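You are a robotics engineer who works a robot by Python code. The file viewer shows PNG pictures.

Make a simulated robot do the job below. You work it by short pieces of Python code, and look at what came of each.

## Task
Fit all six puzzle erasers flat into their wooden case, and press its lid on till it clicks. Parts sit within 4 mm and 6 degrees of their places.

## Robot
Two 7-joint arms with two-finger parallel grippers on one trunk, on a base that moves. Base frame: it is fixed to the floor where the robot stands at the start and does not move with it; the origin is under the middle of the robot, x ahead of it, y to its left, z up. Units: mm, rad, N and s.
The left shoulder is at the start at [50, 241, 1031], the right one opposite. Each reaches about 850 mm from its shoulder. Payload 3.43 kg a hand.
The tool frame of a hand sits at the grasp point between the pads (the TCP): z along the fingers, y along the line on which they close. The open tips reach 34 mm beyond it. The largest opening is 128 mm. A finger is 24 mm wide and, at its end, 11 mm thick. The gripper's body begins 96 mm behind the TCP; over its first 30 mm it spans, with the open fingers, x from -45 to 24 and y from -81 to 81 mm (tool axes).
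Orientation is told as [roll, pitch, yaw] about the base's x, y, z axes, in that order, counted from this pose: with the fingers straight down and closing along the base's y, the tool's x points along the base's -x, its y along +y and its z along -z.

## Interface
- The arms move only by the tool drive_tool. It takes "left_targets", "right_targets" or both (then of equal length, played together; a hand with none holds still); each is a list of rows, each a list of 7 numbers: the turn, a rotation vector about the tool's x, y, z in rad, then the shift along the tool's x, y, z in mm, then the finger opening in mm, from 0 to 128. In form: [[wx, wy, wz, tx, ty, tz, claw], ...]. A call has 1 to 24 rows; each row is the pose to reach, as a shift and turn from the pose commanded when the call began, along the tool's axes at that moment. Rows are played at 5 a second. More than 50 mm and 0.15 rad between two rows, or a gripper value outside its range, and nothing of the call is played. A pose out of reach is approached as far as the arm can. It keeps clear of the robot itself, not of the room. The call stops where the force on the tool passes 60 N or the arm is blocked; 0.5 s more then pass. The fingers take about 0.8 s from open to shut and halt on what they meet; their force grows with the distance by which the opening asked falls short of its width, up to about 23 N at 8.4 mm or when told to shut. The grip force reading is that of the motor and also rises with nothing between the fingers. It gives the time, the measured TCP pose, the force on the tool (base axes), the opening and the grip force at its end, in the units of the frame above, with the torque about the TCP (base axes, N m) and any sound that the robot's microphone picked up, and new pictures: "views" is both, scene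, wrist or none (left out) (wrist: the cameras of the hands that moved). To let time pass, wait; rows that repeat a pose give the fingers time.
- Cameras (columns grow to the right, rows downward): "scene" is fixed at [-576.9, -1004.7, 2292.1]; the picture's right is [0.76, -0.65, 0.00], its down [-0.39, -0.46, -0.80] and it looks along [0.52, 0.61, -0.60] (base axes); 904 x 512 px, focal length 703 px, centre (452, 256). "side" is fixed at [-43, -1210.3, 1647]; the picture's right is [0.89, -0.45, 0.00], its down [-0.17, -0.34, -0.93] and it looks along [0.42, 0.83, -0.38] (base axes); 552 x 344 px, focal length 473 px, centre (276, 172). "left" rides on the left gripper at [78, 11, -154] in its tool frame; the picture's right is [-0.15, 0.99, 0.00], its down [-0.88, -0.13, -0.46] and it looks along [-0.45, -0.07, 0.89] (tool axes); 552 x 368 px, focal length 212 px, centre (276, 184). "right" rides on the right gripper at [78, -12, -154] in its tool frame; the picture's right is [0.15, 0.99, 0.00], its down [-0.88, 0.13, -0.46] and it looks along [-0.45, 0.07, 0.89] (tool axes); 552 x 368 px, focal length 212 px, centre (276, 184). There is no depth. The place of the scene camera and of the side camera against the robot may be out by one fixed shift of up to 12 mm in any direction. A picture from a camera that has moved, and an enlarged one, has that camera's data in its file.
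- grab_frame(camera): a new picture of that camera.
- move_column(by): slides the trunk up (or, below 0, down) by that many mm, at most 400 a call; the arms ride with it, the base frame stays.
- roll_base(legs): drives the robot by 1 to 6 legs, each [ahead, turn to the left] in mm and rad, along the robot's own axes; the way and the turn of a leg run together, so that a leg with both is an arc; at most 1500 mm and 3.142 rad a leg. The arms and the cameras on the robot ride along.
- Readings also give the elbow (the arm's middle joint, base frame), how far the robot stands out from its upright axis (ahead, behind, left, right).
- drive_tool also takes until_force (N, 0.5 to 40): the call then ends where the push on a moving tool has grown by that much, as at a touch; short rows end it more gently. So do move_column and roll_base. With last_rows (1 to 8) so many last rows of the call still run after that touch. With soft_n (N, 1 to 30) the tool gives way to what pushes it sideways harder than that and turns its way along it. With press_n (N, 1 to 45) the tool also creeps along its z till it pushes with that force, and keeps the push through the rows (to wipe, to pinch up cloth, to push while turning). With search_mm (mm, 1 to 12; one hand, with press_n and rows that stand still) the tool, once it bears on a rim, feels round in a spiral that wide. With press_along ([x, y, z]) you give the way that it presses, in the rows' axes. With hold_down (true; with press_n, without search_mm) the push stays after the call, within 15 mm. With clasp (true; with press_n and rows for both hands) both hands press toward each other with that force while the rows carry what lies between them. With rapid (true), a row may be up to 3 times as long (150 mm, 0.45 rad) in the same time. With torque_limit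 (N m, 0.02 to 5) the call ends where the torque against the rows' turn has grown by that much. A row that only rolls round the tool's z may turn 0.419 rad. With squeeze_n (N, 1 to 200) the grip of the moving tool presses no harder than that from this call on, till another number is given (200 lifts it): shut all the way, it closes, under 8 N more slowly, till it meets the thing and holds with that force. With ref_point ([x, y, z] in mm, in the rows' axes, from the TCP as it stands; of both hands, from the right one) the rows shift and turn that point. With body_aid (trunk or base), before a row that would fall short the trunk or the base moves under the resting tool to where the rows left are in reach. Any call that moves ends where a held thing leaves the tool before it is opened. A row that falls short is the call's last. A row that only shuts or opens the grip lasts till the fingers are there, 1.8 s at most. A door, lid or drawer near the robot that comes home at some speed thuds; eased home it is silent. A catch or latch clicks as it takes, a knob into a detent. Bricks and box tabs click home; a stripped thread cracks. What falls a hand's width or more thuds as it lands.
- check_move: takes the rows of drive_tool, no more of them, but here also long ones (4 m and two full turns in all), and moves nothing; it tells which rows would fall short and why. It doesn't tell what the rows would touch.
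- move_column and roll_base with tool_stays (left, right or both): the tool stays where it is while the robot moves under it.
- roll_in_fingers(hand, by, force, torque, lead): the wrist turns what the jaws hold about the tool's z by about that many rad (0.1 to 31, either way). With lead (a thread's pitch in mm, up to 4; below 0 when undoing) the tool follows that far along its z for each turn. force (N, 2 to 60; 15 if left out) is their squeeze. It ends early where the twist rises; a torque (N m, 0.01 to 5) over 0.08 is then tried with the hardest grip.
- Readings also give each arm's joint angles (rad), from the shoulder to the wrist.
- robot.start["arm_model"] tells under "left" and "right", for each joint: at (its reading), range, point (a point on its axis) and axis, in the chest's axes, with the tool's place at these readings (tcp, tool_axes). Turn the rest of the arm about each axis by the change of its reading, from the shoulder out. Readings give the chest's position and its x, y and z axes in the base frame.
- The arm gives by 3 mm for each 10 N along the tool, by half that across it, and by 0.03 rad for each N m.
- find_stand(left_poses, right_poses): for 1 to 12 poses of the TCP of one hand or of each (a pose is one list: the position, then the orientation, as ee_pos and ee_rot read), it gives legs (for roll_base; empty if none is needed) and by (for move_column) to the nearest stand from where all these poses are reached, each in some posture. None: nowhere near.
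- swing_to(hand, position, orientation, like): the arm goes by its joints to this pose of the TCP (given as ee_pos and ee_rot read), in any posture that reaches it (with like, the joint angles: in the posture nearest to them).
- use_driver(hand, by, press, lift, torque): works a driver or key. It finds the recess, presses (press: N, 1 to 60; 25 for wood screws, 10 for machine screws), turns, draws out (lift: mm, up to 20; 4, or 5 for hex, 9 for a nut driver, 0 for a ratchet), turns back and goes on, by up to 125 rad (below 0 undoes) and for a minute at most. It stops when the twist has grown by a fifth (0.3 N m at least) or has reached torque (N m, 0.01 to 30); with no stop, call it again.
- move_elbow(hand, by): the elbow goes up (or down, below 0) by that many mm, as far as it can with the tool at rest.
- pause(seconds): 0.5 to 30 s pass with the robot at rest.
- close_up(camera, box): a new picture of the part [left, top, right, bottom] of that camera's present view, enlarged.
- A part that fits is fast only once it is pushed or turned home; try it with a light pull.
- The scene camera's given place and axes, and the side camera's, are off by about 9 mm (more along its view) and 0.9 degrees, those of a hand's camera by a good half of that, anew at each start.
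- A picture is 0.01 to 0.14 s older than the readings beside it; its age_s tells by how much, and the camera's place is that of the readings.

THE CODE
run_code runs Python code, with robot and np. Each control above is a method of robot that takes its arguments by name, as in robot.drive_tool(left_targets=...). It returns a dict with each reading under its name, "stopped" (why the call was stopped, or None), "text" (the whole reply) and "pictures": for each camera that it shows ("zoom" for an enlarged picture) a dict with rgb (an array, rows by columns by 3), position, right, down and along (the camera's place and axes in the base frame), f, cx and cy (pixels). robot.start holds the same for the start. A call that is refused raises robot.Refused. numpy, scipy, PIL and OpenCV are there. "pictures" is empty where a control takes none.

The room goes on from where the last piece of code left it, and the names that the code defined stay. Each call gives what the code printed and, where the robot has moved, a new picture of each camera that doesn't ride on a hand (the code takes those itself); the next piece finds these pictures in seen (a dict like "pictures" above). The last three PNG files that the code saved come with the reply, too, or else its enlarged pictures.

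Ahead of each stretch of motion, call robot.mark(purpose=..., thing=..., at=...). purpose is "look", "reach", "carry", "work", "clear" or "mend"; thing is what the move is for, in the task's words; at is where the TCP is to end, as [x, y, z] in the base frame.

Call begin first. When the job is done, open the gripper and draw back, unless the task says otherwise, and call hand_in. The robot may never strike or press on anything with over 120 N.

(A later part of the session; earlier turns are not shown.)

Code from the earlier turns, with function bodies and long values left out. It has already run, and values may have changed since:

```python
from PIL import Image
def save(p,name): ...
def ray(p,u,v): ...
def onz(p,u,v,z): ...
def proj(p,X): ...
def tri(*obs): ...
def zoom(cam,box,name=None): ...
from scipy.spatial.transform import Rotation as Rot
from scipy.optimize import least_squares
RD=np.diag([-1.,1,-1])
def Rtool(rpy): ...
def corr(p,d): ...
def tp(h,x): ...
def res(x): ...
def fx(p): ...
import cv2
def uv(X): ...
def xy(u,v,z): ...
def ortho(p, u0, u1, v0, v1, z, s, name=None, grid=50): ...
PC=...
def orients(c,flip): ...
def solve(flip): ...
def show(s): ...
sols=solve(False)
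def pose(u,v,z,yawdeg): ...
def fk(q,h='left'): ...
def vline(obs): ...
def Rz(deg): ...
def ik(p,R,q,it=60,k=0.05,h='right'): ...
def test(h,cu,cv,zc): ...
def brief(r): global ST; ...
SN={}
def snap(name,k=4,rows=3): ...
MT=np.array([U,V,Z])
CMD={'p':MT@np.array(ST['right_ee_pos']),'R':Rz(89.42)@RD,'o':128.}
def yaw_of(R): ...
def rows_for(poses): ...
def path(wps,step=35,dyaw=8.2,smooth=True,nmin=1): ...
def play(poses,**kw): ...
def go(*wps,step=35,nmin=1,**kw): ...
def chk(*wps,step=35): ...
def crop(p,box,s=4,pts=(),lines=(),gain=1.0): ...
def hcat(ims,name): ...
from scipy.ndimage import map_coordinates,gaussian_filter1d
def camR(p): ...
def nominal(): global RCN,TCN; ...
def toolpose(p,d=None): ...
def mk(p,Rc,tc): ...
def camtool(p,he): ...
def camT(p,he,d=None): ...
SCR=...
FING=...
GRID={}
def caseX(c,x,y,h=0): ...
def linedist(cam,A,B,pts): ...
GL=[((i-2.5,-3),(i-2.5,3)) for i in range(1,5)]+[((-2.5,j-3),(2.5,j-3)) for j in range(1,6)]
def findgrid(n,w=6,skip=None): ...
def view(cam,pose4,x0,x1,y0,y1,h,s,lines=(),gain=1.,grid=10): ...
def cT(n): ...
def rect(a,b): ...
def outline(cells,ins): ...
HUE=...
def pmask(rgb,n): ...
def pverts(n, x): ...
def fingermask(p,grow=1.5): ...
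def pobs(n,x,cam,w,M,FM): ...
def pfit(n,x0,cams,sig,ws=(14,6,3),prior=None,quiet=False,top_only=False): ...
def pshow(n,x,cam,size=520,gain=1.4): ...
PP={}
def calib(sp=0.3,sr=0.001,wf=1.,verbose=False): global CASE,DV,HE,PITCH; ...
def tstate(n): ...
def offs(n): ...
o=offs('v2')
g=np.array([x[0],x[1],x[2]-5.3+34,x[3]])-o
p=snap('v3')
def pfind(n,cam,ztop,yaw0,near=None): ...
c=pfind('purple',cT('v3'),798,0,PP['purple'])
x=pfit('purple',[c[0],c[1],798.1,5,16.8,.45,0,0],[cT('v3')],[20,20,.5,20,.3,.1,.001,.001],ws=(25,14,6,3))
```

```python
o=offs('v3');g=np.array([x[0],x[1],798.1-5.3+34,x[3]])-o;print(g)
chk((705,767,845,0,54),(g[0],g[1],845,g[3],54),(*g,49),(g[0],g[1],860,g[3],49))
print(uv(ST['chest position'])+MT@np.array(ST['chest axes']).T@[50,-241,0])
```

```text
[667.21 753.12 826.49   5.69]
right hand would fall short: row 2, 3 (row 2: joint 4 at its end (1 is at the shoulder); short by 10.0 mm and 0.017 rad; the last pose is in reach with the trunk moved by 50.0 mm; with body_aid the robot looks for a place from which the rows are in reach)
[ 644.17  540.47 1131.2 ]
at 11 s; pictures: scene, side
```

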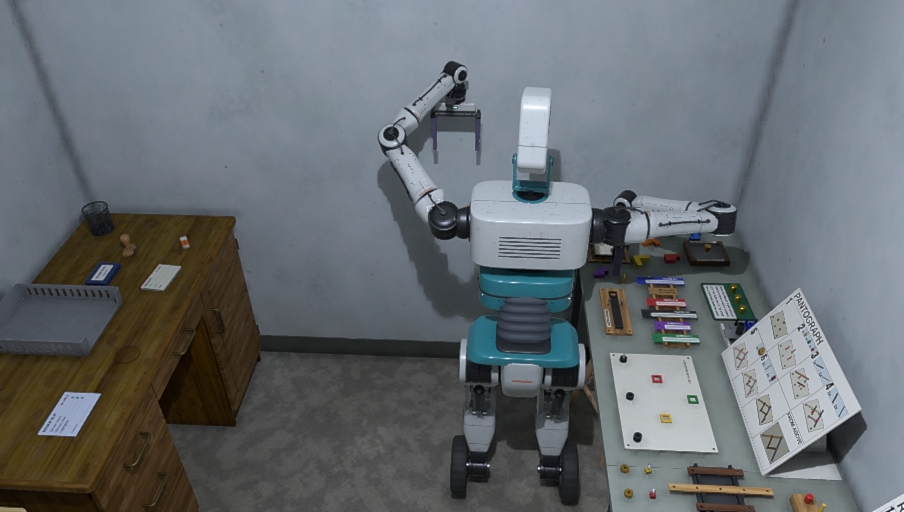

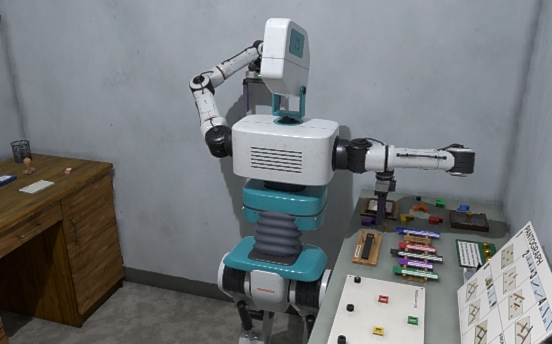

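```python
robot.mark(purpose='reach',thing='purple eraser',at=list(xy(*g[:3])))
brief(robot.move_column(by=50));CMD['p']=CMD['p']+[0,0,50]
chk((g[0]+2,g[1]+1,846,g[3],52),(g[0],g[1],838,g[3],52))
go((g[0]+4,g[1]+1.5,847,g[3],52),(g[0],g[1],838,g[3],52),step=20)
p=snap('v4');findgrid('v4');calib(verbose=True);print(tstate('v4'),offs('v4'))
x=PP['purple']=pfit('purple',PP['purple'],[cT('v3'),cT('v4')],[20,20,5,10,3,1,.001,.001])
x1=pfit('purple',PP['purple'],[cT('v4')],[20,20,5,10,.3,.05,.001,.001])
crop(p,[930,440,1330,820],2.5,gain=1.4).save('a.png')
```

```text
t 12.5 stop None | uvz [715.42 770.99 876.5 ] rpy [ 0.06 -0.17 -2.83] | F [ 0.64  0.48 -0.5 ] T [-0.04 -0.01 -0.03] open 48.9 g 0.0
  q [ 1.64  1.45 -1.94  2.43 -1.8   1.37 -0.53] elbow [ 949.62  594.26 1176.1 ] chest [ 402.22  492.96 1181.4 ]
every row is in reach
t 13.7 stop None | uvz [665.12 752.05 837.7 ] rpy [ 0.06 -0.11  5.54] | F [ 0.56 -0.15 -0.8 ] T [0.02 0.01 0.01] open 52.1 g 0.1
  q [ 1.55  1.25 -2.05  2.48 -1.98  1.28 -0.39] elbow [ 929.99  650.15 1166.7 ] chest [ 402.16  493.88 1178.2 ]
  > right joints allow a turn about the tool's z of: [3.316, -2.618]
  cmd [667.21 753.12 838.  ] 5.69 meas-cmd [-2.09 -1.07 -0.3 ] 4 rows
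snap v4 6.2s [ 849. 1104.  736.] [0. 0. 0.] False
v4 lines [0, 1, 2, 3, 4, 5, 6, 7, 8]
cost 22.6 n 164 HE [-0.23 -0.3   0.12] [-4.94 -3.88  3.72] case [702.24 897.58 792.54  -0.14] [ 1.07 -0.05]
  v0 [ 0.02  0.02 -0.06] [-0.05  0.02 -0.1 ]
  v1 [ 0.    0.02 -0.03] [-0.03  0.12 -0.24]
  v2 [0.01 0.   0.04] [ 0.12 -0.31  0.75]
  v3 [-0.02 -0.    0.  ] [0.26 0.3  0.15]
  v4 [-0.02  0.    0.05] [-0.3  -0.14 -0.34]
(array([665.05, 752.57, 838.23]), np.float64(5.5582284187728925), array([ 0.11, -0.02]), array([665.12, 752.56, 804.23])) [-2.09 -0.56  0.23 -0.13]
purple [665.86 753.17 797.45   5.83  15.97   0.36  -0.     0.  ] sd [0.03 0.02 0.15 0.06 0.25 0.02 0.   0.  ] n [223, 177] rms 0.36
purple [665.91 753.16 797.35   5.79  16.04   0.35  -0.     0.  ] sd [0.16 0.05 0.41 0.1  0.22 0.03 0.   0.  ] n [178] rms 0.36
at 14 s; pictures: scene, side, a.png
```

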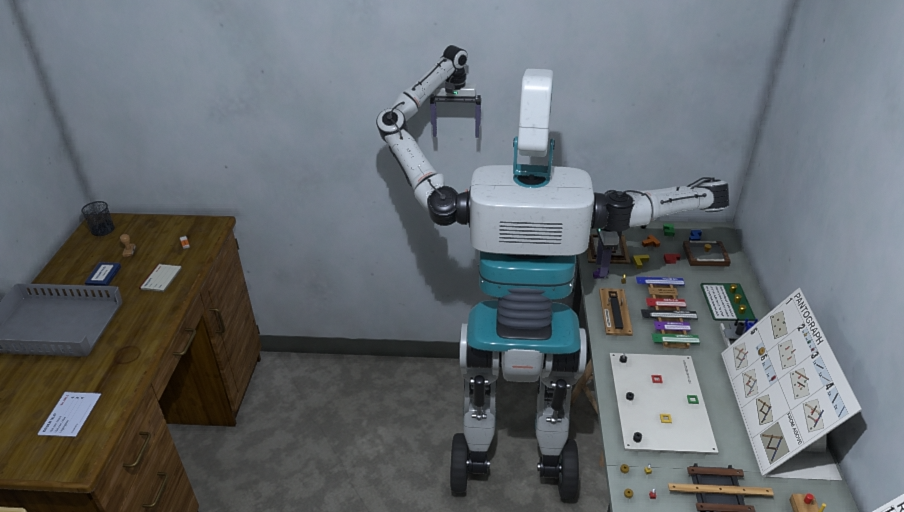

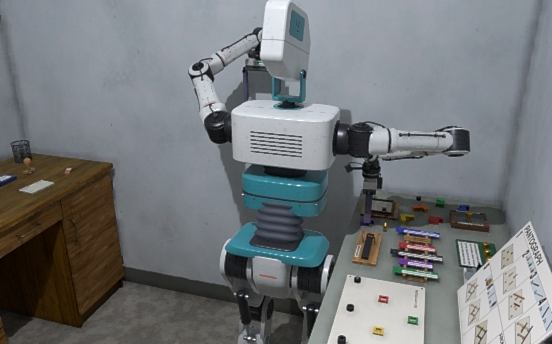

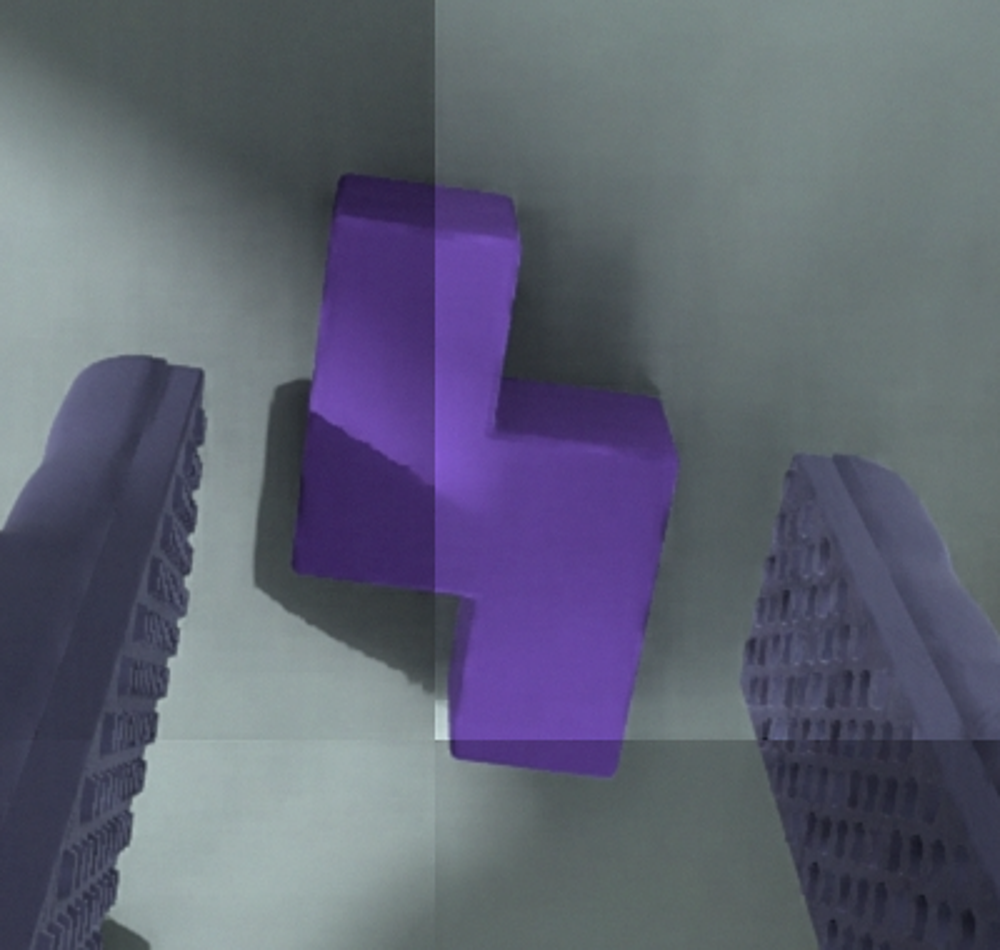

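```python
o=offs('v4');g=np.array([x[0],x[1],797.7-5+34,x[3]])-o
def grasp(g,sq=15):
    a=np.r_[CMD['p'],CMD['yaw']];o=CMD['o']
    return play([(*(a+(g-a)*.65),o),(*g,o),(*g,0)],squeeze_n=sq)
def held(n,name,x0,free=False):
    # fit in the table frame with the view's own pose
    return pfit(n,x0,[cT(name)],[20,20,3,10,.3,.05]+([2,2] if free else [.001,.001]))
grasp(g)
p=snap('v5');findgrid('v5');calib();print(tstate('v5'),offs('v5'))
x=held('purple','v5',np.r_[x[:4],16.4,.4,0,0]);held('purple','v5',x,True)
crop(p,[930,440,1330,820],2.5,gain=1.4).save('a.png');zoom('side',[350,195,425,242],'b.png')
```

```text
t 15.5 stop None | uvz [666.61 752.52 825.4 ] rpy [-0.06 -0.11  6.06] | F [-0.43 -0.13 -0.2 ] T [ 0.04 -0.01 -0.02] open 34.5 g 12.7
  q [ 1.52  1.24 -2.06  2.45 -2.01  1.25 -0.39] elbow [ 931.83  654.72 1161.4 ] chest [ 402.23  494.09 1178.2 ]
  > right joints allow a turn about the tool's z of: [3.491, -2.618]
  cmd [667.95 753.73 826.47] 5.96 meas-cmd [-1.34 -1.21 -1.07] 3 rows
snap v5 9.3s [ 849. 1104.  736.] [0. 0. 0.] False
v5 lines [0, 1, 2, 3, 4, 5, 6, 7, 8]
cost 32.0 n 188 HE [-0.22 -0.27  0.12] [-5.22 -3.88  4.04] case [702.35 897.72 792.32  -0.14] [ 0.94 -0.05]
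(array([665.71, 753.8 , 826.7 ]), np.float64(5.950500760932692), array([0.01, 0.03]), array([665.71, 753.82, 792.7 ])) [-2.24  0.09  0.23 -0.01]
purple [665.81 753.92 797.53   5.81  16.28   0.4   -0.    -0.  ] sd [0.16 0.06 0.38 0.1  0.23 0.03 0.   0.  ] n [118] rms 0.28
purple [665.73 753.92 797.65   5.83  16.19   0.4   -0.21  -0.12] sd [0.18 0.06 0.47 0.1  0.24 0.04 0.28 0.57] n [118] rms 0.27
at 16 s; pictures: scene, side, a.png, b.png
```

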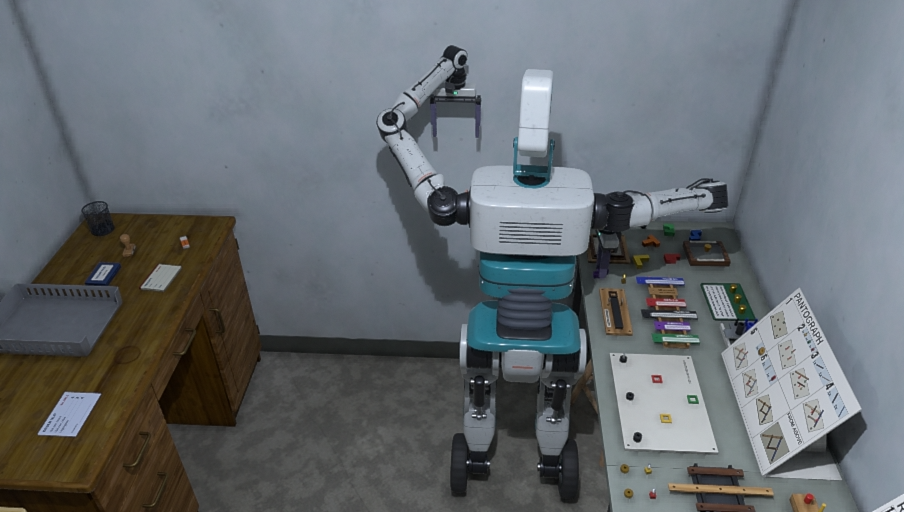

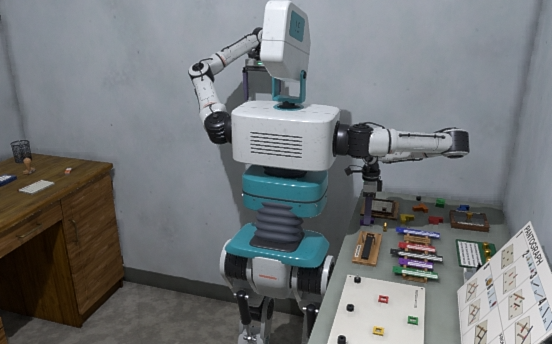

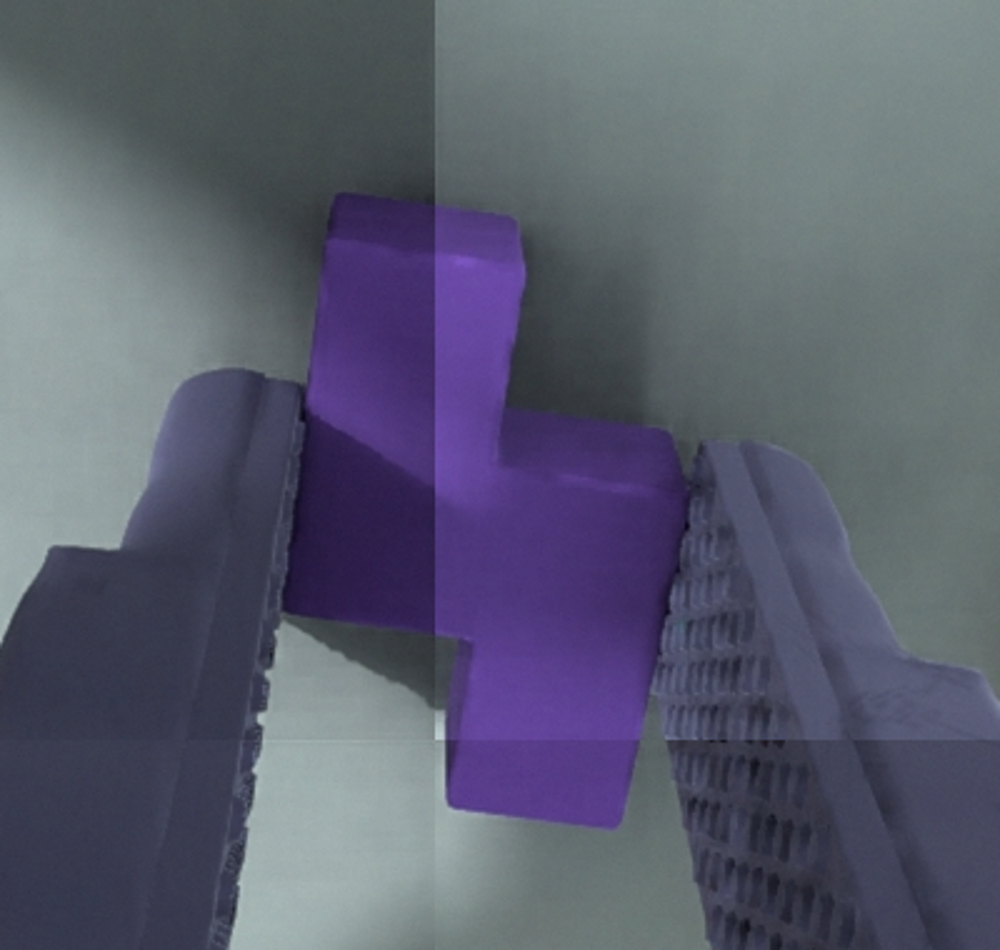

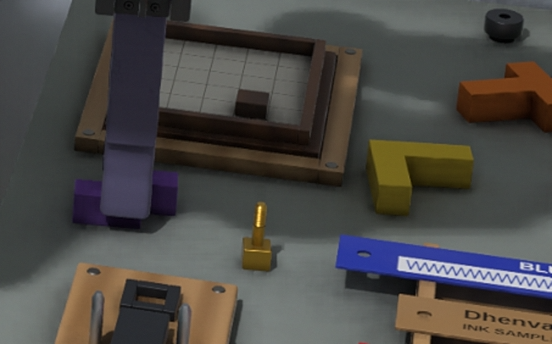

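```python
SOL=sols[0]
def target(n):
    c=np.array(list(SOL[n][1]));m=(c.max(0)+c.min(0)+1)/2
    return np.r_[caseX(CASE,(m[0]-2.5)*18,(m[1]-3)*18,16.7),CASE[3]+90*SOL[n][0][1]]
def wrap(a,c=0): return (a-c+180)%360-180+c
def cmd_for(x,t,name,turn=0):
    # command that brings the held piece from pose x (seen in view name) to pose t
    o=offs(name);tcp=CMD['p']+o[:3];dy=wrap(t[3]-x[3],turn)
    return np.r_[t[:3]+Rz(dy)@(tcp-x[:3])-o[:3],CMD['yaw']+dy]
def inhand(x,name):
    R,t=toolpose(SN[name],DV.get(name));return np.r_[R.T@(x[:3]-t),wrap(x[3]-yaw_of(R)),x[4:6],0,0]
def fromhand(h,name):
    R,t=toolpose(SN[name],DV.get(name));return np.r_[t+R@h[:3],h[3]+yaw_of(R),h[4:]]
H=inhand(x,'v5');t=target('purple');c=cmd_for(x,t,'v5');print(H,t,c)
a=CMD['p'].copy()
wp=[(a[0]+1,a[1]+12,a[2]+27,CMD['yaw'],0),(c[0],c[1]-8,c[2]+28,c[3],0),(c[0],c[1],c[2]+14,c[3],0)]
chk(*wp)
robot.mark(purpose='carry',thing='purple eraser',at=list(xy(*c[:3])))
go(*wp,step=24)
p=snap('v6');findgrid('v6');calib();print(tstate('v6'),offs('v6'),DV['v6'][3:])
x=held('purple','v6',fromhand(H,'v6'));held('purple','v6',x,True);print(inhand(x,'v6'),'err',x[:4]-target('purple'))
crop(p,[930,400,1530,900],1.8,gain=1.4).save('a.png');zoom('side',[350,185,425,232],'b.png')
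```

```text
[-0.11  0.09 29.16 -0.14 16.28  0.4   0.    0.  ] [684.26 861.77 809.02  -0.14] [686.39 861.59 837.96   0.01]
every row is in reach
t 17.2 stop None | uvz [686.75 859.34 852.6 ] rpy [ 0.52  0.23 -0.13] | F [ 0.36  0.21 -0.4 ] T [-0.02  0.02  0.01] open 34.4 g 13.1
  q [ 1.62  1.13 -1.96  2.12 -1.74  1.26 -0.57] elbow [ 916.38  684.45 1181.7 ] chest [ 402.08  493.39 1180.6 ]
  > right joints allow a turn about the tool's z of: [3.491, -2.443]
  cmd [686.39 861.59 851.96] 0.01 meas-cmd [ 0.36 -2.25  0.64] 6 rows
snap v6 8.6s [ 849. 1104.  736.] [0. 0. 0.] False
v6 lines [0, 1, 2, 3, 4, 5, 6, 7, 8]
cost 41.7 n 212 HE [-0.21 -0.28  0.12] [-5.26 -3.82  4.22] case [702.4  897.81 792.35  -0.14] [ 0.88 -0.06]
(array([685.98, 860.44, 852.16]), np.float64(-0.07774879601462921), array([-0.16,  0.4 ]), array([685.88, 860.68, 818.16])) [-0.51 -0.92  0.21 -0.09] [ 0.04 -0.21 -1.42]
purple [685.92 860.68 823.23  -0.38  16.18   0.41   0.    -0.  ] sd [0.16 0.05 0.39 0.1  0.22 0.03 0.   0.  ] n [118] rms 0.22
purple [685.84 860.68 823.19  -0.39  16.2    0.4   -0.08  -0.53] sd [0.17 0.05 0.46 0.1  0.24 0.04 0.27 0.54] n [119] rms 0.21
[-0.02  0.03 28.94 -0.3  16.18  0.41  0.    0.  ] err [ 1.6  -1.18 14.18 -0.24]
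at 17 s; pictures: scene, side, a.png, b.png
```

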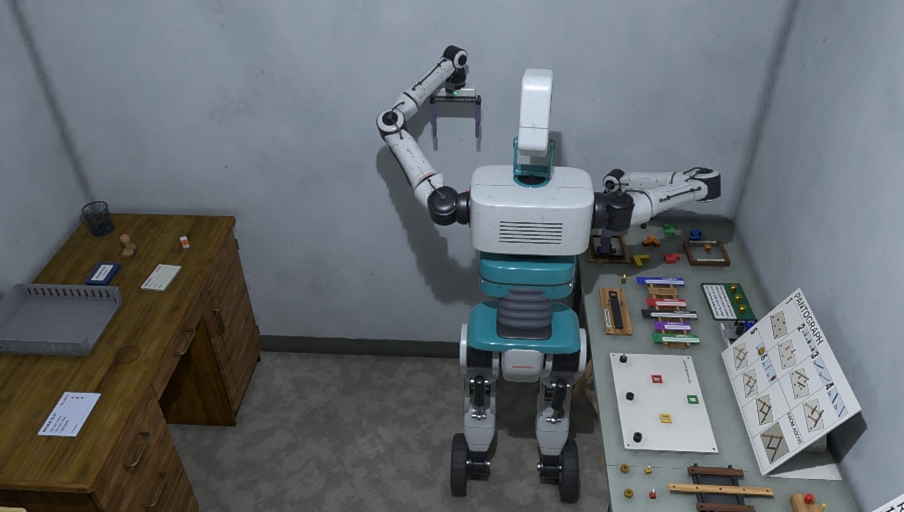

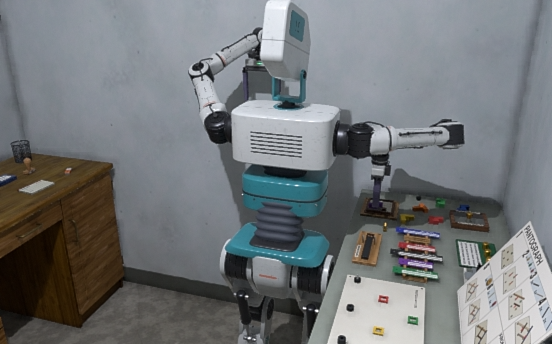

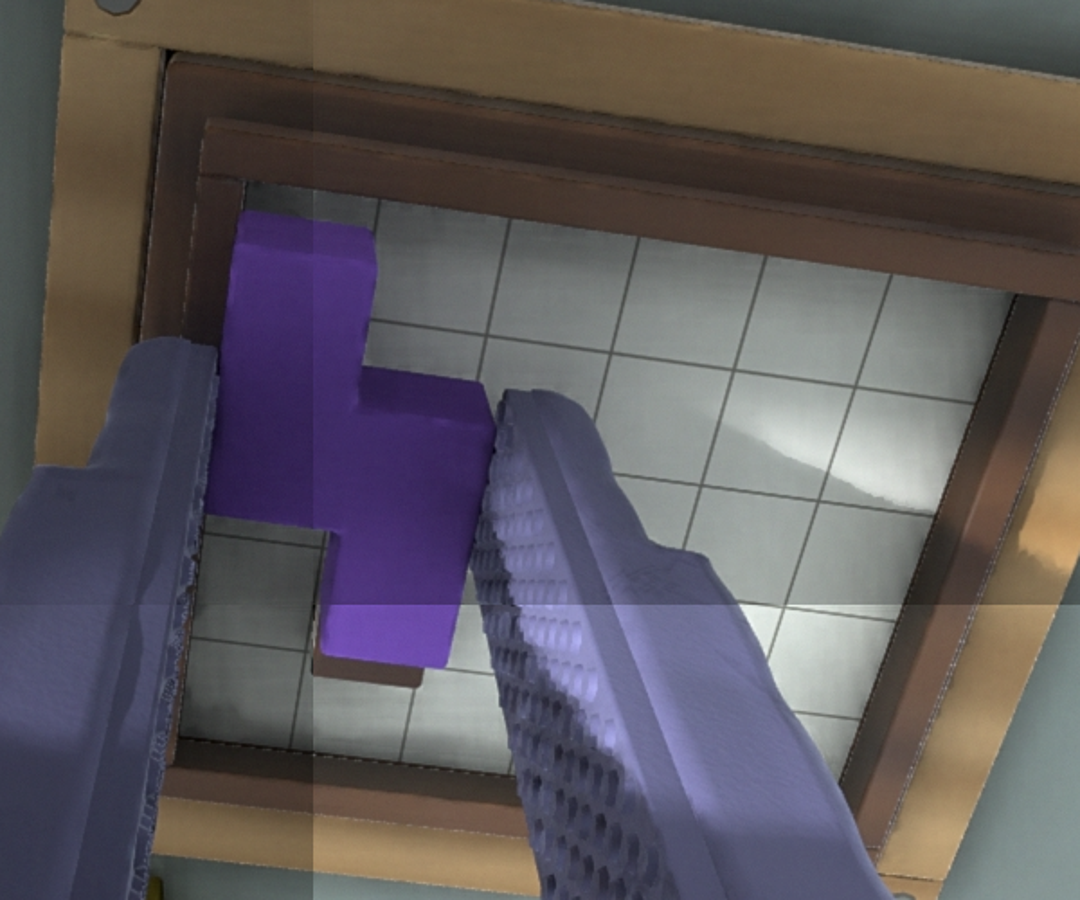

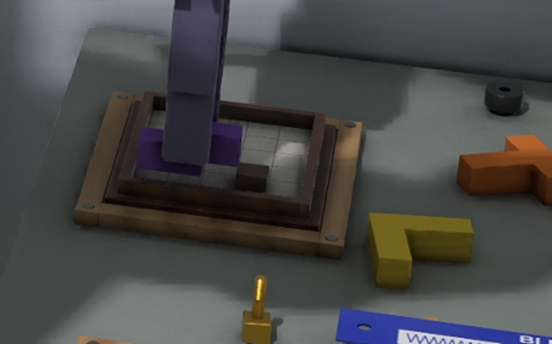

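```python
calib.__defaults__=(0.5,0.001,1.,False)
NV=[6]
def look(grid=True):
    NV[0]+=1;n='v%d'%NV[0];snap(n)
    if grid: findgrid(n);calib();print(' d',np.degrees(DV[n][:3]),DV[n][3:])
    print(' tilt',tstate(n)[2],'tip',tstate(n)[3],'offs',offs(n));return n
def err(nm,x):
    e=x[:4]-target(nm);e[3]=wrap(e[3]);return e
def remeasure(nm,n):
    x=pfit(nm,fromhand(H,n),[cT(n)],[20,20,.5,10,.2,.03,.001,.001]);xf=pfit(nm,x,[cT(n)],[20,20,3,10,.2,.03,3,3],quiet=True)
    print(' inhand',inhand(x,n)[:4],'free',xf,'\n ERR',err(nm,x));return x
c=cmd_for(x,target('purple')+[0,.4,0,0],'v6')
go((c[0],c[1],c[2]+11.8,c[3],0))
n=look();x=remeasure('purple',n)
```

```text
t 17.7 stop None | uvz [683.81 861.65 849.3 ] rpy [ 0.52  0.23 -0.13] | F [-0.01 -0.71 -0.6 ] T [ 0.01 -0.04  0.  ] open 34.4 g 13.2
  q [ 1.61  1.11 -1.96  2.11 -1.74  1.25 -0.56] elbow [ 914.55  693.53 1179.2 ] chest [ 402.01  493.6  1180.6 ]
  > right joints allow a turn about the tool's z of: [3.491, -2.443]
  cmd [684.79 863.17 849.58] 0.25 meas-cmd [-0.97 -1.52 -0.28] 1 rows
snap v7 7.9s [ 849. 1104.  736.] [0. 0. 0.] False
v7 lines [0, 1, 2, 3, 4, 5, 6, 7, 8]
cost 34.4 n 236 HE [-0.19 -0.29  0.14] [-5.06 -3.75  3.87] case [702.39 897.8  792.51  -0.16] [ 1.   -0.05]
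 d [-0.   -0.02  0.03] [-0.33 -0.17  0.94]
 tilt [-0.23  0.37] tip [684.17 863.1  815.19] offs [-0.62 -0.07 -0.38 -0.32]
purple [684.09 863.13 820.48  -0.3   16.21   0.4    0.    -0.  ] sd [0.12 0.05 0.28 0.11 0.17 0.02 0.   0.  ] n [118] rms 0.26
 inhand [ 0.1   0.06 28.72 -0.22] free [683.94 863.14 820.65  -0.27  16.17   0.4   -0.04  -0.46] 
 ERR [-0.2   1.27 11.27 -0.14]
at 18 s; pictures: scene, side, 157_zoom.png, 158_zoom.png, 159_zoom.png
```

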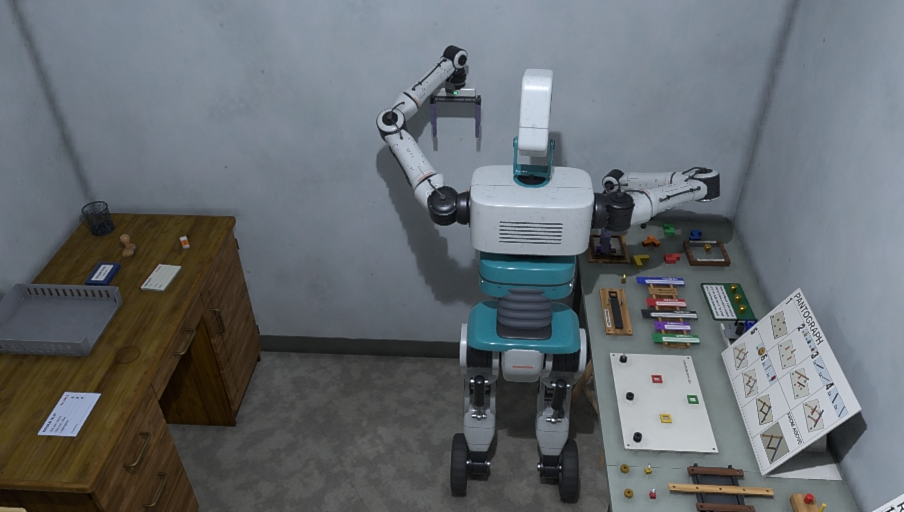

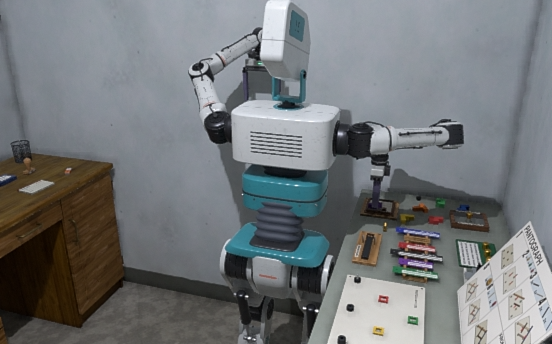

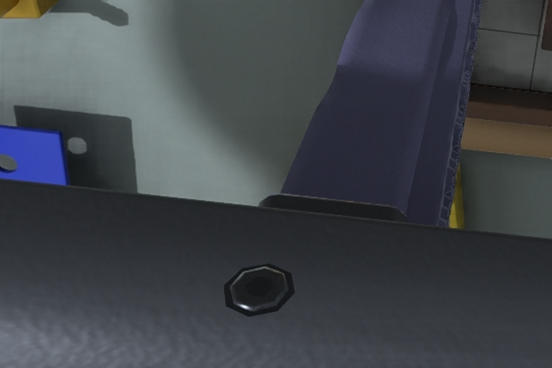

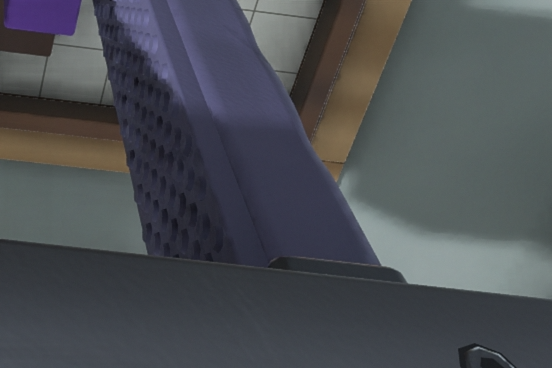

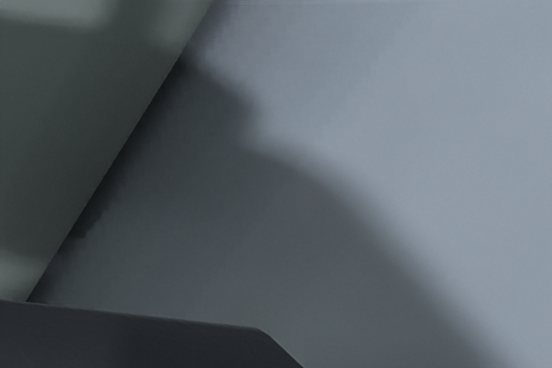

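```python
def guarded(poses,f=5,**kw):
    a=np.r_[CMD['p'],CMD['yaw']];r=play(poses,until_force=f,**kw)
    if r['stopped']:
        P=np.array([a]+[q[:4] for q in poses]);z=r['right_ee_pos'][2]+0.2
        c=[np.interp(-z,-P[:,2],P[:,k]) for k in range(4)];CMD.update(p=np.array(c[:3]),yaw=float(c[3]),R=Rz(c[3])@RD);print('  resync',c)
    return r
def pic(n,box=[900,380,1400,880]):
    zoom('side',[350,185,425,232]);z=zoom('side',[352,187,412,225])
    hcat([crop(SN[n],box,1.3,gain=1.4),Image.fromarray(z['rgb']).crop((30,0,490,344))],'a.png')
c=cmd_for(x,target('purple'),n);a=CMD['p']
r=guarded([(c[0],a[1]-.3,c[2]+7.5,c[3],0),(c[0],c[1]+.2,c[2]+3.5,c[3],0),(c[0],c[1]-.1,c[2]+.2,c[3],0)])
n=look();x=remeasure('purple',n);pic(n)
```

```text
t 18.7 stop None | uvz [685.49 860.49 838.5 ] rpy [-0.11  0.11  0.33] | F [ 0.71  0.13 -0.3 ] T [-0.03  0.   -0.04] open 34.4 g 13.6
  q [ 1.59  1.1  -1.97  2.09 -1.76  1.24 -0.58] elbow [ 913.89  692.06 1176.4 ] chest [ 401.95  493.67 1180.6 ]
  > right joints allow a turn about the tool's z of: [3.491, -2.443]
  cmd [684.99 861.8  838.51] 0.39 meas-cmd [ 0.5  -1.3  -0.01] 3 rows
snap v8 7.2s [ 849. 1104.  736.] [0. 0. 0.] False
v8 lines [0, 1, 2, 3, 4, 5, 6, 7, 8]
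cost 35.7 n 260 HE [-0.2  -0.29  0.13] [-5.06 -3.78  3.86] case [702.34 897.78 792.63  -0.15] [ 1.01 -0.05]
 d [ 0.01 -0.   -0.  ] [ 0.16  0.12 -0.44]
 tilt [-0.06 -0.15] tip [684.86 861.69 804.65] offs [-0.13 -0.11  0.14  0.04]
purple [684.95 861.63 809.66   0.4   16.22   0.39  -0.    -0.  ] sd [0.16 0.06 0.35 0.14 0.17 0.03 0.   0.  ] n [106] rms 0.49
 inhand [-0.09 -0.07 28.99 -0.03] free [684.75 861.72 809.77   0.39  16.21   0.38  -0.7   -0.87] 
 ERR [ 0.71 -0.2   0.33  0.55]
at 19 s; pictures: scene, side, a.png
```

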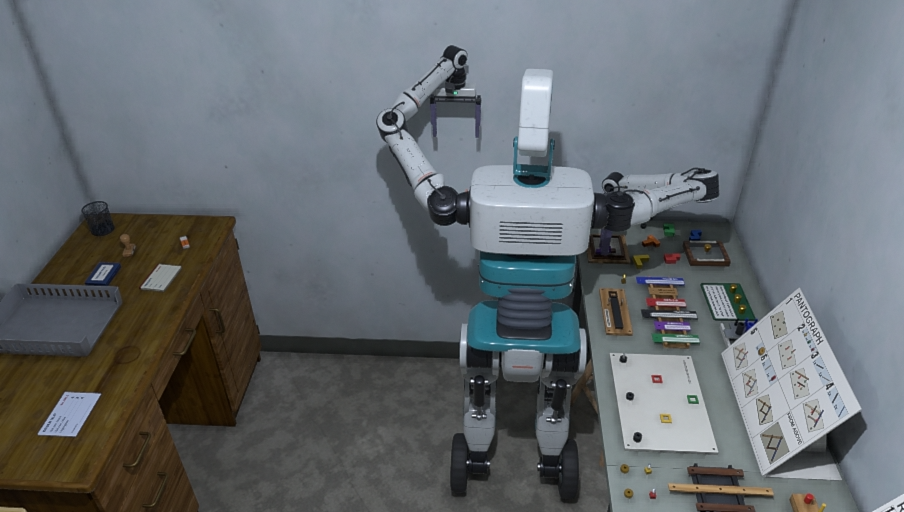

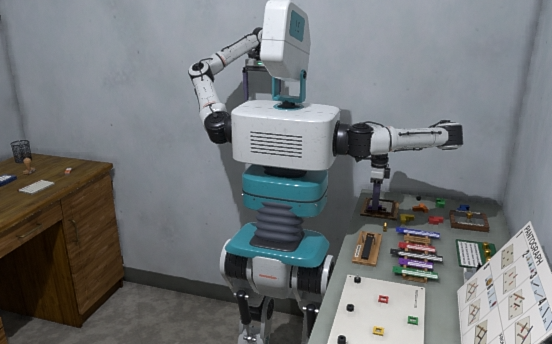

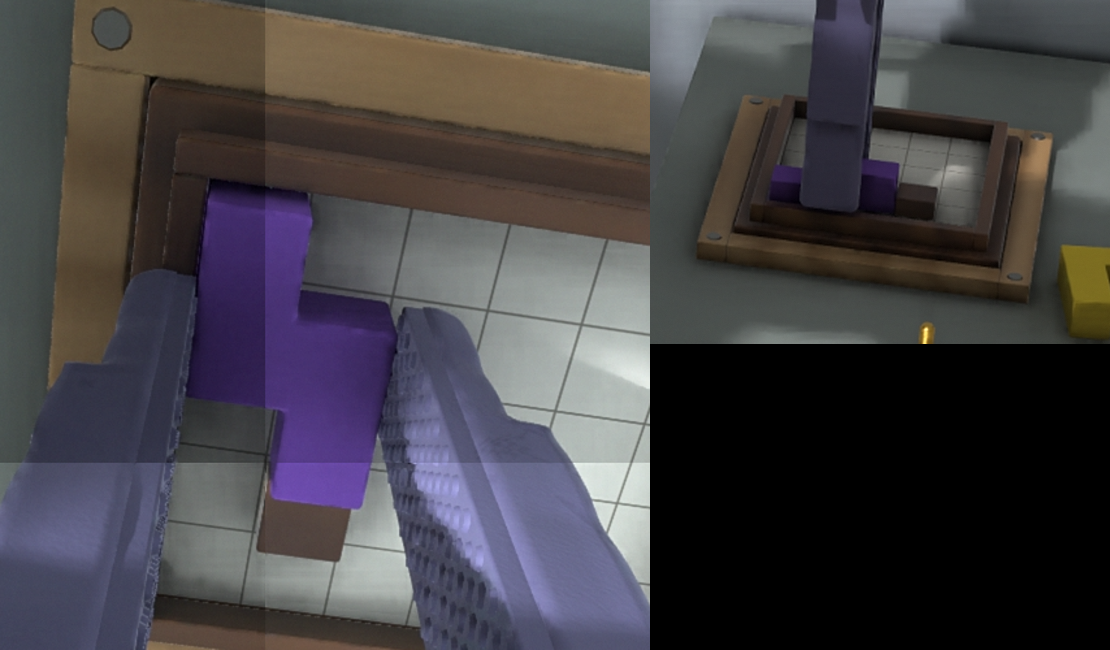

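```python
ZT=CASE[2]+5.1
def fit0(nm,x0,views,sz=.5): return pfit(nm,np.r_[x0[:2],ZT,x0[3],16.3,.4,0,0],[cT(v) for v in views],[20,20,sz,10,.3,.05,.001,.001])
PP['orange']=fit0('orange',PP['orange'],['v0','v1']);PP['yellow']=fit0('yellow',PP['yellow'],['v0','v2'])
PP['red']=fit0('red',[920,843,0,3],['v0']);PP['green']=fit0('green',[938,1016,0,-5],['v0']);PP['blue']=fit0('blue',[1027,982,0,7],['v0'])
OF=np.array([-.6,-.3,0,-.1])
def gpose(nm,off,yaw_rel,near,depth=5):
    x=PP[nm];return np.r_[x[:3]+Rz(x[3])@np.r_[off,0]+[0,0,34-depth],wrap(x[3]+yaw_rel,near)]
a=np.r_[CMD['p'],CMD['yaw']]+[-.6,0,-.3,-.4]
play([(*a,0),(*a,46)])
g=gpose('orange',(0,0),-90,-60)-OF
robot.mark(purpose='reach',thing='orange eraser',at=list(xy(*g[:3])))
go((a[0],a[1],a[2]+30,a[3],48),(g[0]-25,g[1]-10,870,g[3],68),(g[0],g[1],g[2]+13,g[3],68),step=28)
n=look();PP['orange']=fit0('orange',PP['orange'],[n],2)
def placed(nm,views):
    x=pfit(nm,np.r_[target(nm),16.3,.4,0,0],[cT(v) for v in views],[20,20,1,10,.3,.05,.001,.001],ws=(8,4,3),top_only=True);print('  placed',nm,err(nm,x));return x
placed('purple',[n])
def over(n,fn='a.png'): Image.fromarray(SN[n]['rgb']).resize((1104,552),Image.LANCZOS).save(fn)
over(n)
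```

```text
orange [855.84 935.47 797.69  26.35  16.42   0.4    0.     0.  ] sd [0.19 0.09 0.32 0.17 0.2  0.04 0.   0.  ] n [89, 61] rms 0.33
yellow [814.77 821.6  797.81   9.07  16.58   0.4    0.     0.  ] sd [0.1  0.05 0.17 0.14 0.17 0.03 0.   0.  ] n [95, 100] rms 0.23
red [919.95 844.   797.77   3.36  16.33   0.39   0.     0.  ] sd [0.33 0.08 0.48 0.21 0.22 0.04 0.   0.  ] n [95] rms 0.21
green [ 938.53 1014.83  797.72   -5.05   16.38    0.4    -0.     -0.  ] sd [0.37 0.16 0.48 0.35 0.25 0.04 0.   0.  ] n [77] rms 0.38
blue [1025.94  980.62  797.65    7.39   16.6     0.4     0.     -0.  ] sd [0.44 0.11 0.48 0.26 0.19 0.04 0.   0.  ] n [105] rms 0.33
t 19.6 stop None | uvz [685.42 860.28 838.5 ] rpy [-0.06  0.06  0.1 ] | F [-1.33  0.66 -0.2 ] T [-0.02 -0.02  0.02] open 45.9 g 0.0
  q [ 1.58  1.11 -1.96  2.09 -1.76  1.24 -0.57] elbow [ 913.89  692.06 1176.4 ] chest [ 402.01  493.6  1180.6 ]
  > right joints allow a turn about the tool's z of: [3.491, -2.443]
  cmd [684.39 861.8  838.21] -0.01 meas-cmd [ 1.03 -1.51  0.29] 2 rows
t 22.1 stop None | uvz [855.81 934.34 838.9 ] rpy [  0.06  -0.23 -63.79] | F [ 0.07 -0.07 -0.1 ] T [ 0.02 -0.04 -0.02] open 67.6 g 0.0
  q [ 1.57  1.22 -1.91  1.56 -1.57  1.23 -0.13] elbow [ 931.32  663.   1175.4 ] chest [ 401.94  493.53 1180.8 ]
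  > right joints allow a turn about the tool's z of: [3.142, -2.793]
  cmd [856.44 935.77 839.69] -63.55 meas-cmd [-0.62 -1.44 -0.79] 10 rows
snap v9 8.9s [ 849. 1104.  736.] [0. 0. 0.] False
v9 lines [0, 1, 2, 3, 4, 5, 6]
cost 42.1 n 280 HE [-0.21 -0.29  0.04] [-5.5  -3.9   4.91] case [702.64 898.02 791.65  -0.06] [ 0.68 -0.06]
 d [-0.01 -0.07  0.02] [-0.4  -0.86 -0.25]
 tilt [ 0.16 -0.21] tip [856.17 935.93 805.66] offs [-0.27  0.16 -0.02 -0.2 ]
orange [856.24 936.22 797.21  26.45  16.51   0.44   0.    -0.  ] sd [0.1  0.1  0.37 0.09 0.21 0.04 0.   0.  ] n [182] rms 0.34
purple [685.43 862.25 809.41  -0.02  16.3    0.4   -0.     0.  ] sd [0.47 0.47 0.56 0.12 0.3  0.05 0.   0.  ] n [81] rms 0.16
  placed purple [0.84 0.21 1.06 0.04]
at 22 s; pictures: scene, side, a.png
```

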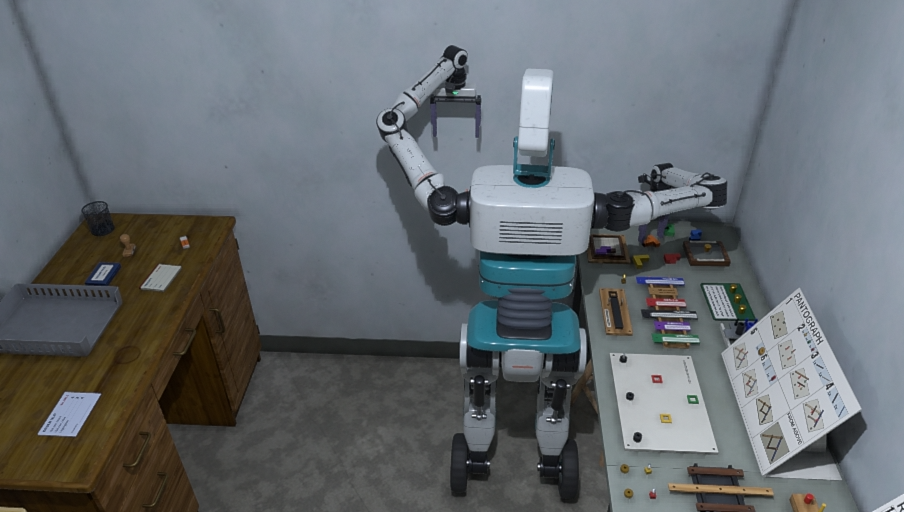

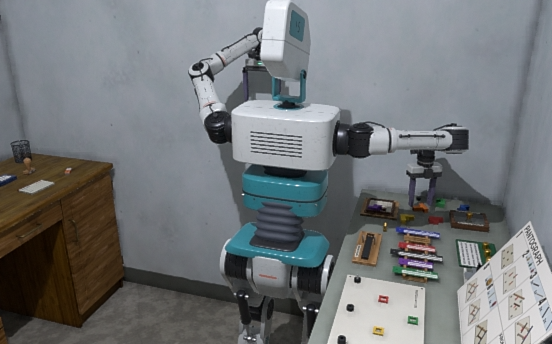

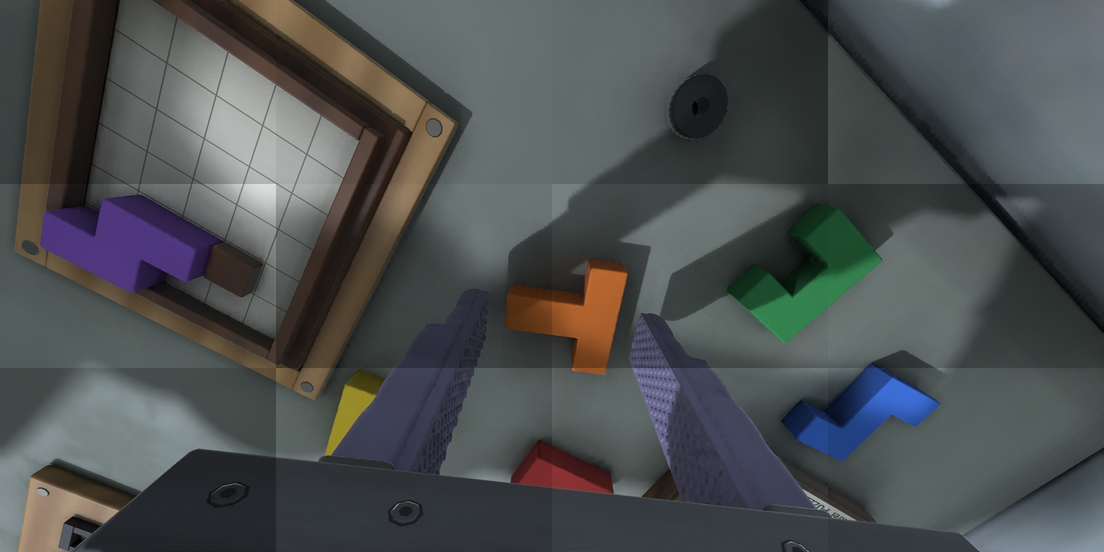

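```python
g=gpose('orange',(0,0),-90,-60)-offs(n);grasp(g)
def carry_cmd(nm,off,yaw_rel,near,depth=5,bias=(0,0)):
    t=target(nm);return np.r_[t[:3]+Rz(t[3])@np.r_[off,0]+[bias[0],bias[1],34-depth],wrap(t[3]+yaw_rel,near)]-OF
def hand0(off,yaw_rel,depth=5): return np.r_[(Rz(yaw_rel)@RD).T@np.r_[-np.array(off),depth-34],-yaw_rel,16.25,.4,0,0]
assert 50<ST['right_opening']<55
H=hand0((0,0),-90);OF=np.array([-.4,-.2,0,-.1]);c=carry_cmd('orange',(0,0),-90,90,bias=(.3,1));a=CMD['p'].copy();print(c)
robot.mark(purpose='carry',thing='orange eraser',at=list(xy(*c[:3])))
go((a[0]-3,a[1],a[2]+38,CMD['yaw']+5,0),(c[0]+6,c[1]+2,c[2]+36,c[3]-3,0),(c[0],c[1],c[2]+19.5,c[3],0),step=24)
n=look();x=pfit('orange',fromhand(H,n),[cT(n)],[20,20,1,10,.2,.03,.001,.001]);H=inhand(x,n);x=remeasure('orange',n);placed('purple',[n,'v9']);pic(n)
```

```text
t 24.1 stop None | uvz [855.8  933.63 825.  ] rpy [ -0.17   0.06 -63.16] | F [0.36 0.21 0.4 ] T [-0.02 -0.02  0.  ] open 52.6 g 12.8
  q [ 1.54  1.21 -1.91  1.55 -1.57  1.2  -0.14] elbow [ 927.62  661.36 1170.1 ] chest [ 401.94  493.53 1180.8 ]
  > right joints allow a turn about the tool's z of: [3.142, -2.793]
  cmd [856.51 936.06 826.24] -63.35 meas-cmd [-0.71 -2.43 -1.24] 3 rows
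[685.33 890.24 837.35  90.04]
t 28.6 stop None | uvz [685.09 888.79 856.3 ] rpy [-0.11 -0.06 90.05] | F [-0.34  0.64  0.4 ] T [ 0.01 -0.02  0.  ] open 52.6 g 13.4
  q [ 1.61  1.06 -1.92  2.01 -1.69  1.28 -2.19] elbow [ 906.59  704.76 1181.9 ] chest [ 402.01  493.46 1180.7 ]
  > right joints allow a turn about the tool's z of: [5.236, -0.698]
  cmd [685.33 890.24 856.85] 90.04 meas-cmd [-0.24 -1.45 -0.55] 20 rows
snap v10 6.7s [ 849. 1104.  736.] [0. 0. 0.] False
v10 lines [0, 1, 2, 3, 4, 5, 6, 8]
cost 46.6 n 302 HE [-0.22 -0.29  0.03] [-5.54 -3.97  4.97] case [702.61 897.93 791.68  -0.05] [ 0.65 -0.06]
 d [-0.    0.01 -0.12] [ 0.3   0.49 -0.65]
 tilt [0.12 0.17] tip [684.86 889.45 823.87] offs [-0.47 -0.79  1.02  0.01]
orange [684.92 889.29 827.74 179.7   16.05   0.42   0.    -0.  ] sd [0.08 0.15 0.36 0.08 0.17 0.03 0.   0.  ] n [144] rms 0.27
orange [684.94 889.25 827.78 179.69  15.94   0.42   0.    -0.  ] sd [0.07 0.13 0.31 0.08 0.17 0.02 0.   0.  ] n [144] rms 0.26
 inhand [ 0.19 -0.09 30.08 89.64] free [684.9  889.1  827.86 179.58  15.95   0.42   0.7   -0.29] 
 ERR [ 0.33  0.31 19.4  -0.26]
purple [685.1  861.62 808.86   0.12  16.3    0.44   0.     0.  ] sd [0.04 0.04 0.08 0.1  0.3  0.04 0.   0.  ] n [102, 81] rms 0.41
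  placed purple [ 0.52 -0.33  0.48  0.17]
at 29 s; pictures: scene, side, a.png
```

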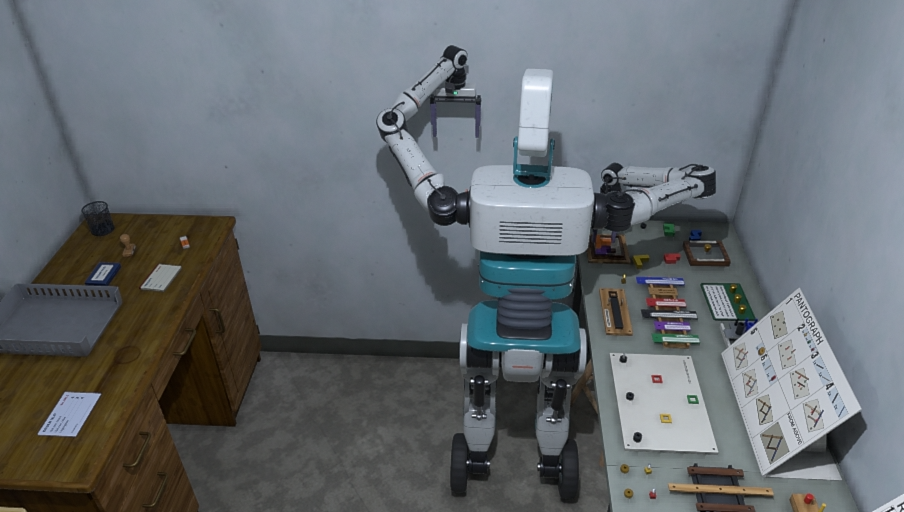

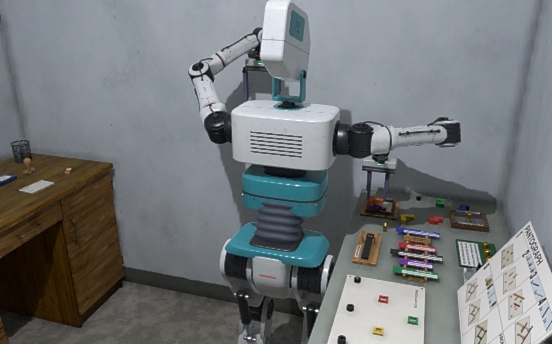

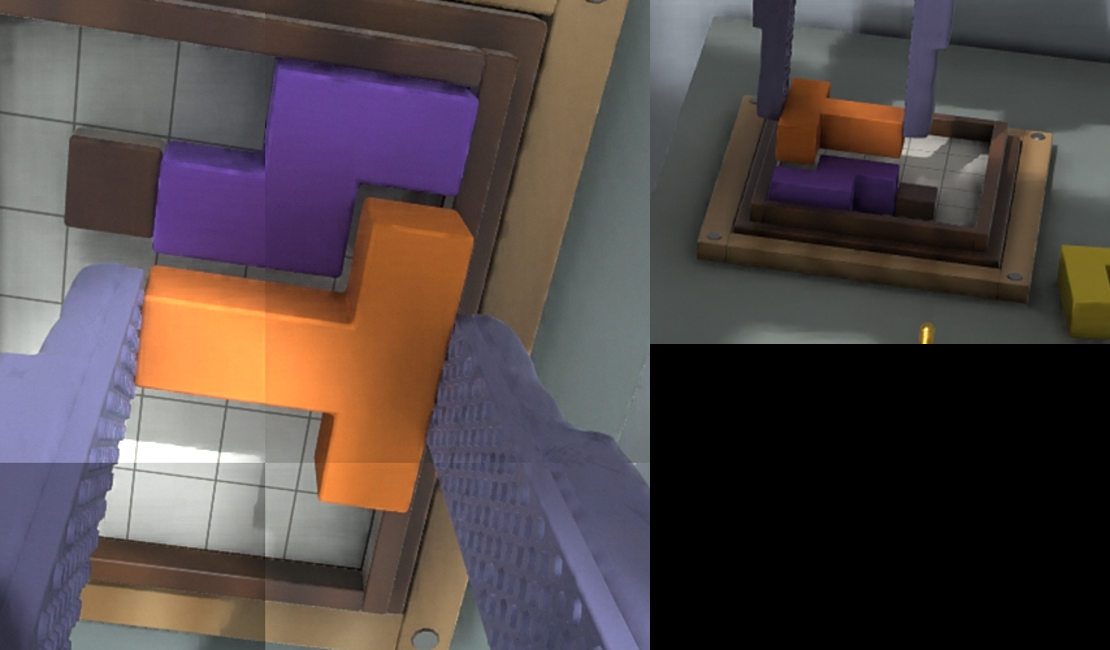

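```python
c=cmd_for(x,target('orange')+[.4,.1,0,0],n);a=CMD['p']
r=guarded([(c[0],a[1],c[2]+14,c[3],0),(c[0],a[1],c[2]+9.3,c[3],0),(c[0],c[1],c[2]+4.8,c[3],0),(c[0],c[1]-.3,c[2]+.5,c[3],0)])
n=look();x=remeasure('orange',n);pic(n)
```

```text
t 30.2 stop stopped in row 4 (right hand): the force on the tool changed by as much as was asked; the commanded pose now lies on the row's line, as far along as the tool got | uvz [685.17 889.71 838.3 ] rpy [ 0.06 -0.11 89.94] | F [-0.91  0.37  0.7 ] T [-0.03 -0.01  0.01] open 52.6 g 13.2
  q [ 1.59  1.04 -1.95  1.98 -1.72  1.23 -2.19] elbow [ 903.4   708.49 1176.  ] chest [ 401.95  493.67 1180.7 ]
  > right joints allow a turn about the tool's z of: [5.236, -0.698]
  > stopped in row 4 (right hand): the force on the tool changed by as much as was asked; the commanded pose now lies on the row's line, as far along as the tool got
  cmd [685.39 889.73 837.95] 90.3 meas-cmd [-0.22 -0.03  0.35] 4 rows
  resync [np.float64(685.3928413458825), np.float64(889.7719074389793), np.float64(838.5), np.float64(90.2997876199278)]
snap v11 6.8s [ 849. 1104.  736.] [0. 0. 0.] False
v11 lines [0, 1, 2, 3, 4, 5, 6, 7, 8]
cost 52.1 n 326 HE [-0.22 -0.29  0.04] [-5.68 -3.96  5.25] case [702.72 897.91 791.53  -0.04] [ 0.55 -0.06]
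 d [-0.01  0.01 -0.08] [-0.21  0.4  -1.35]
 tilt [0.03 0.09] tip [684.87 890.2  805.19] offs [-0.52  0.43  0.69 -0.33]
orange [684.98 890.02 809.11 179.56  16.05   0.42   0.     0.  ] sd [0.11 0.22 0.44 0.12 0.2  0.03 0.   0.  ] n [74] rms 0.23
 inhand [ 0.18 -0.11 30.08 89.59] free [681.74 894.45 798.39 177.47  15.99   0.43   7.42  -5.51] 
 ERR [ 0.26  1.09  0.88 -0.4 ]
at 30 s; pictures: scene, side, a.png
```

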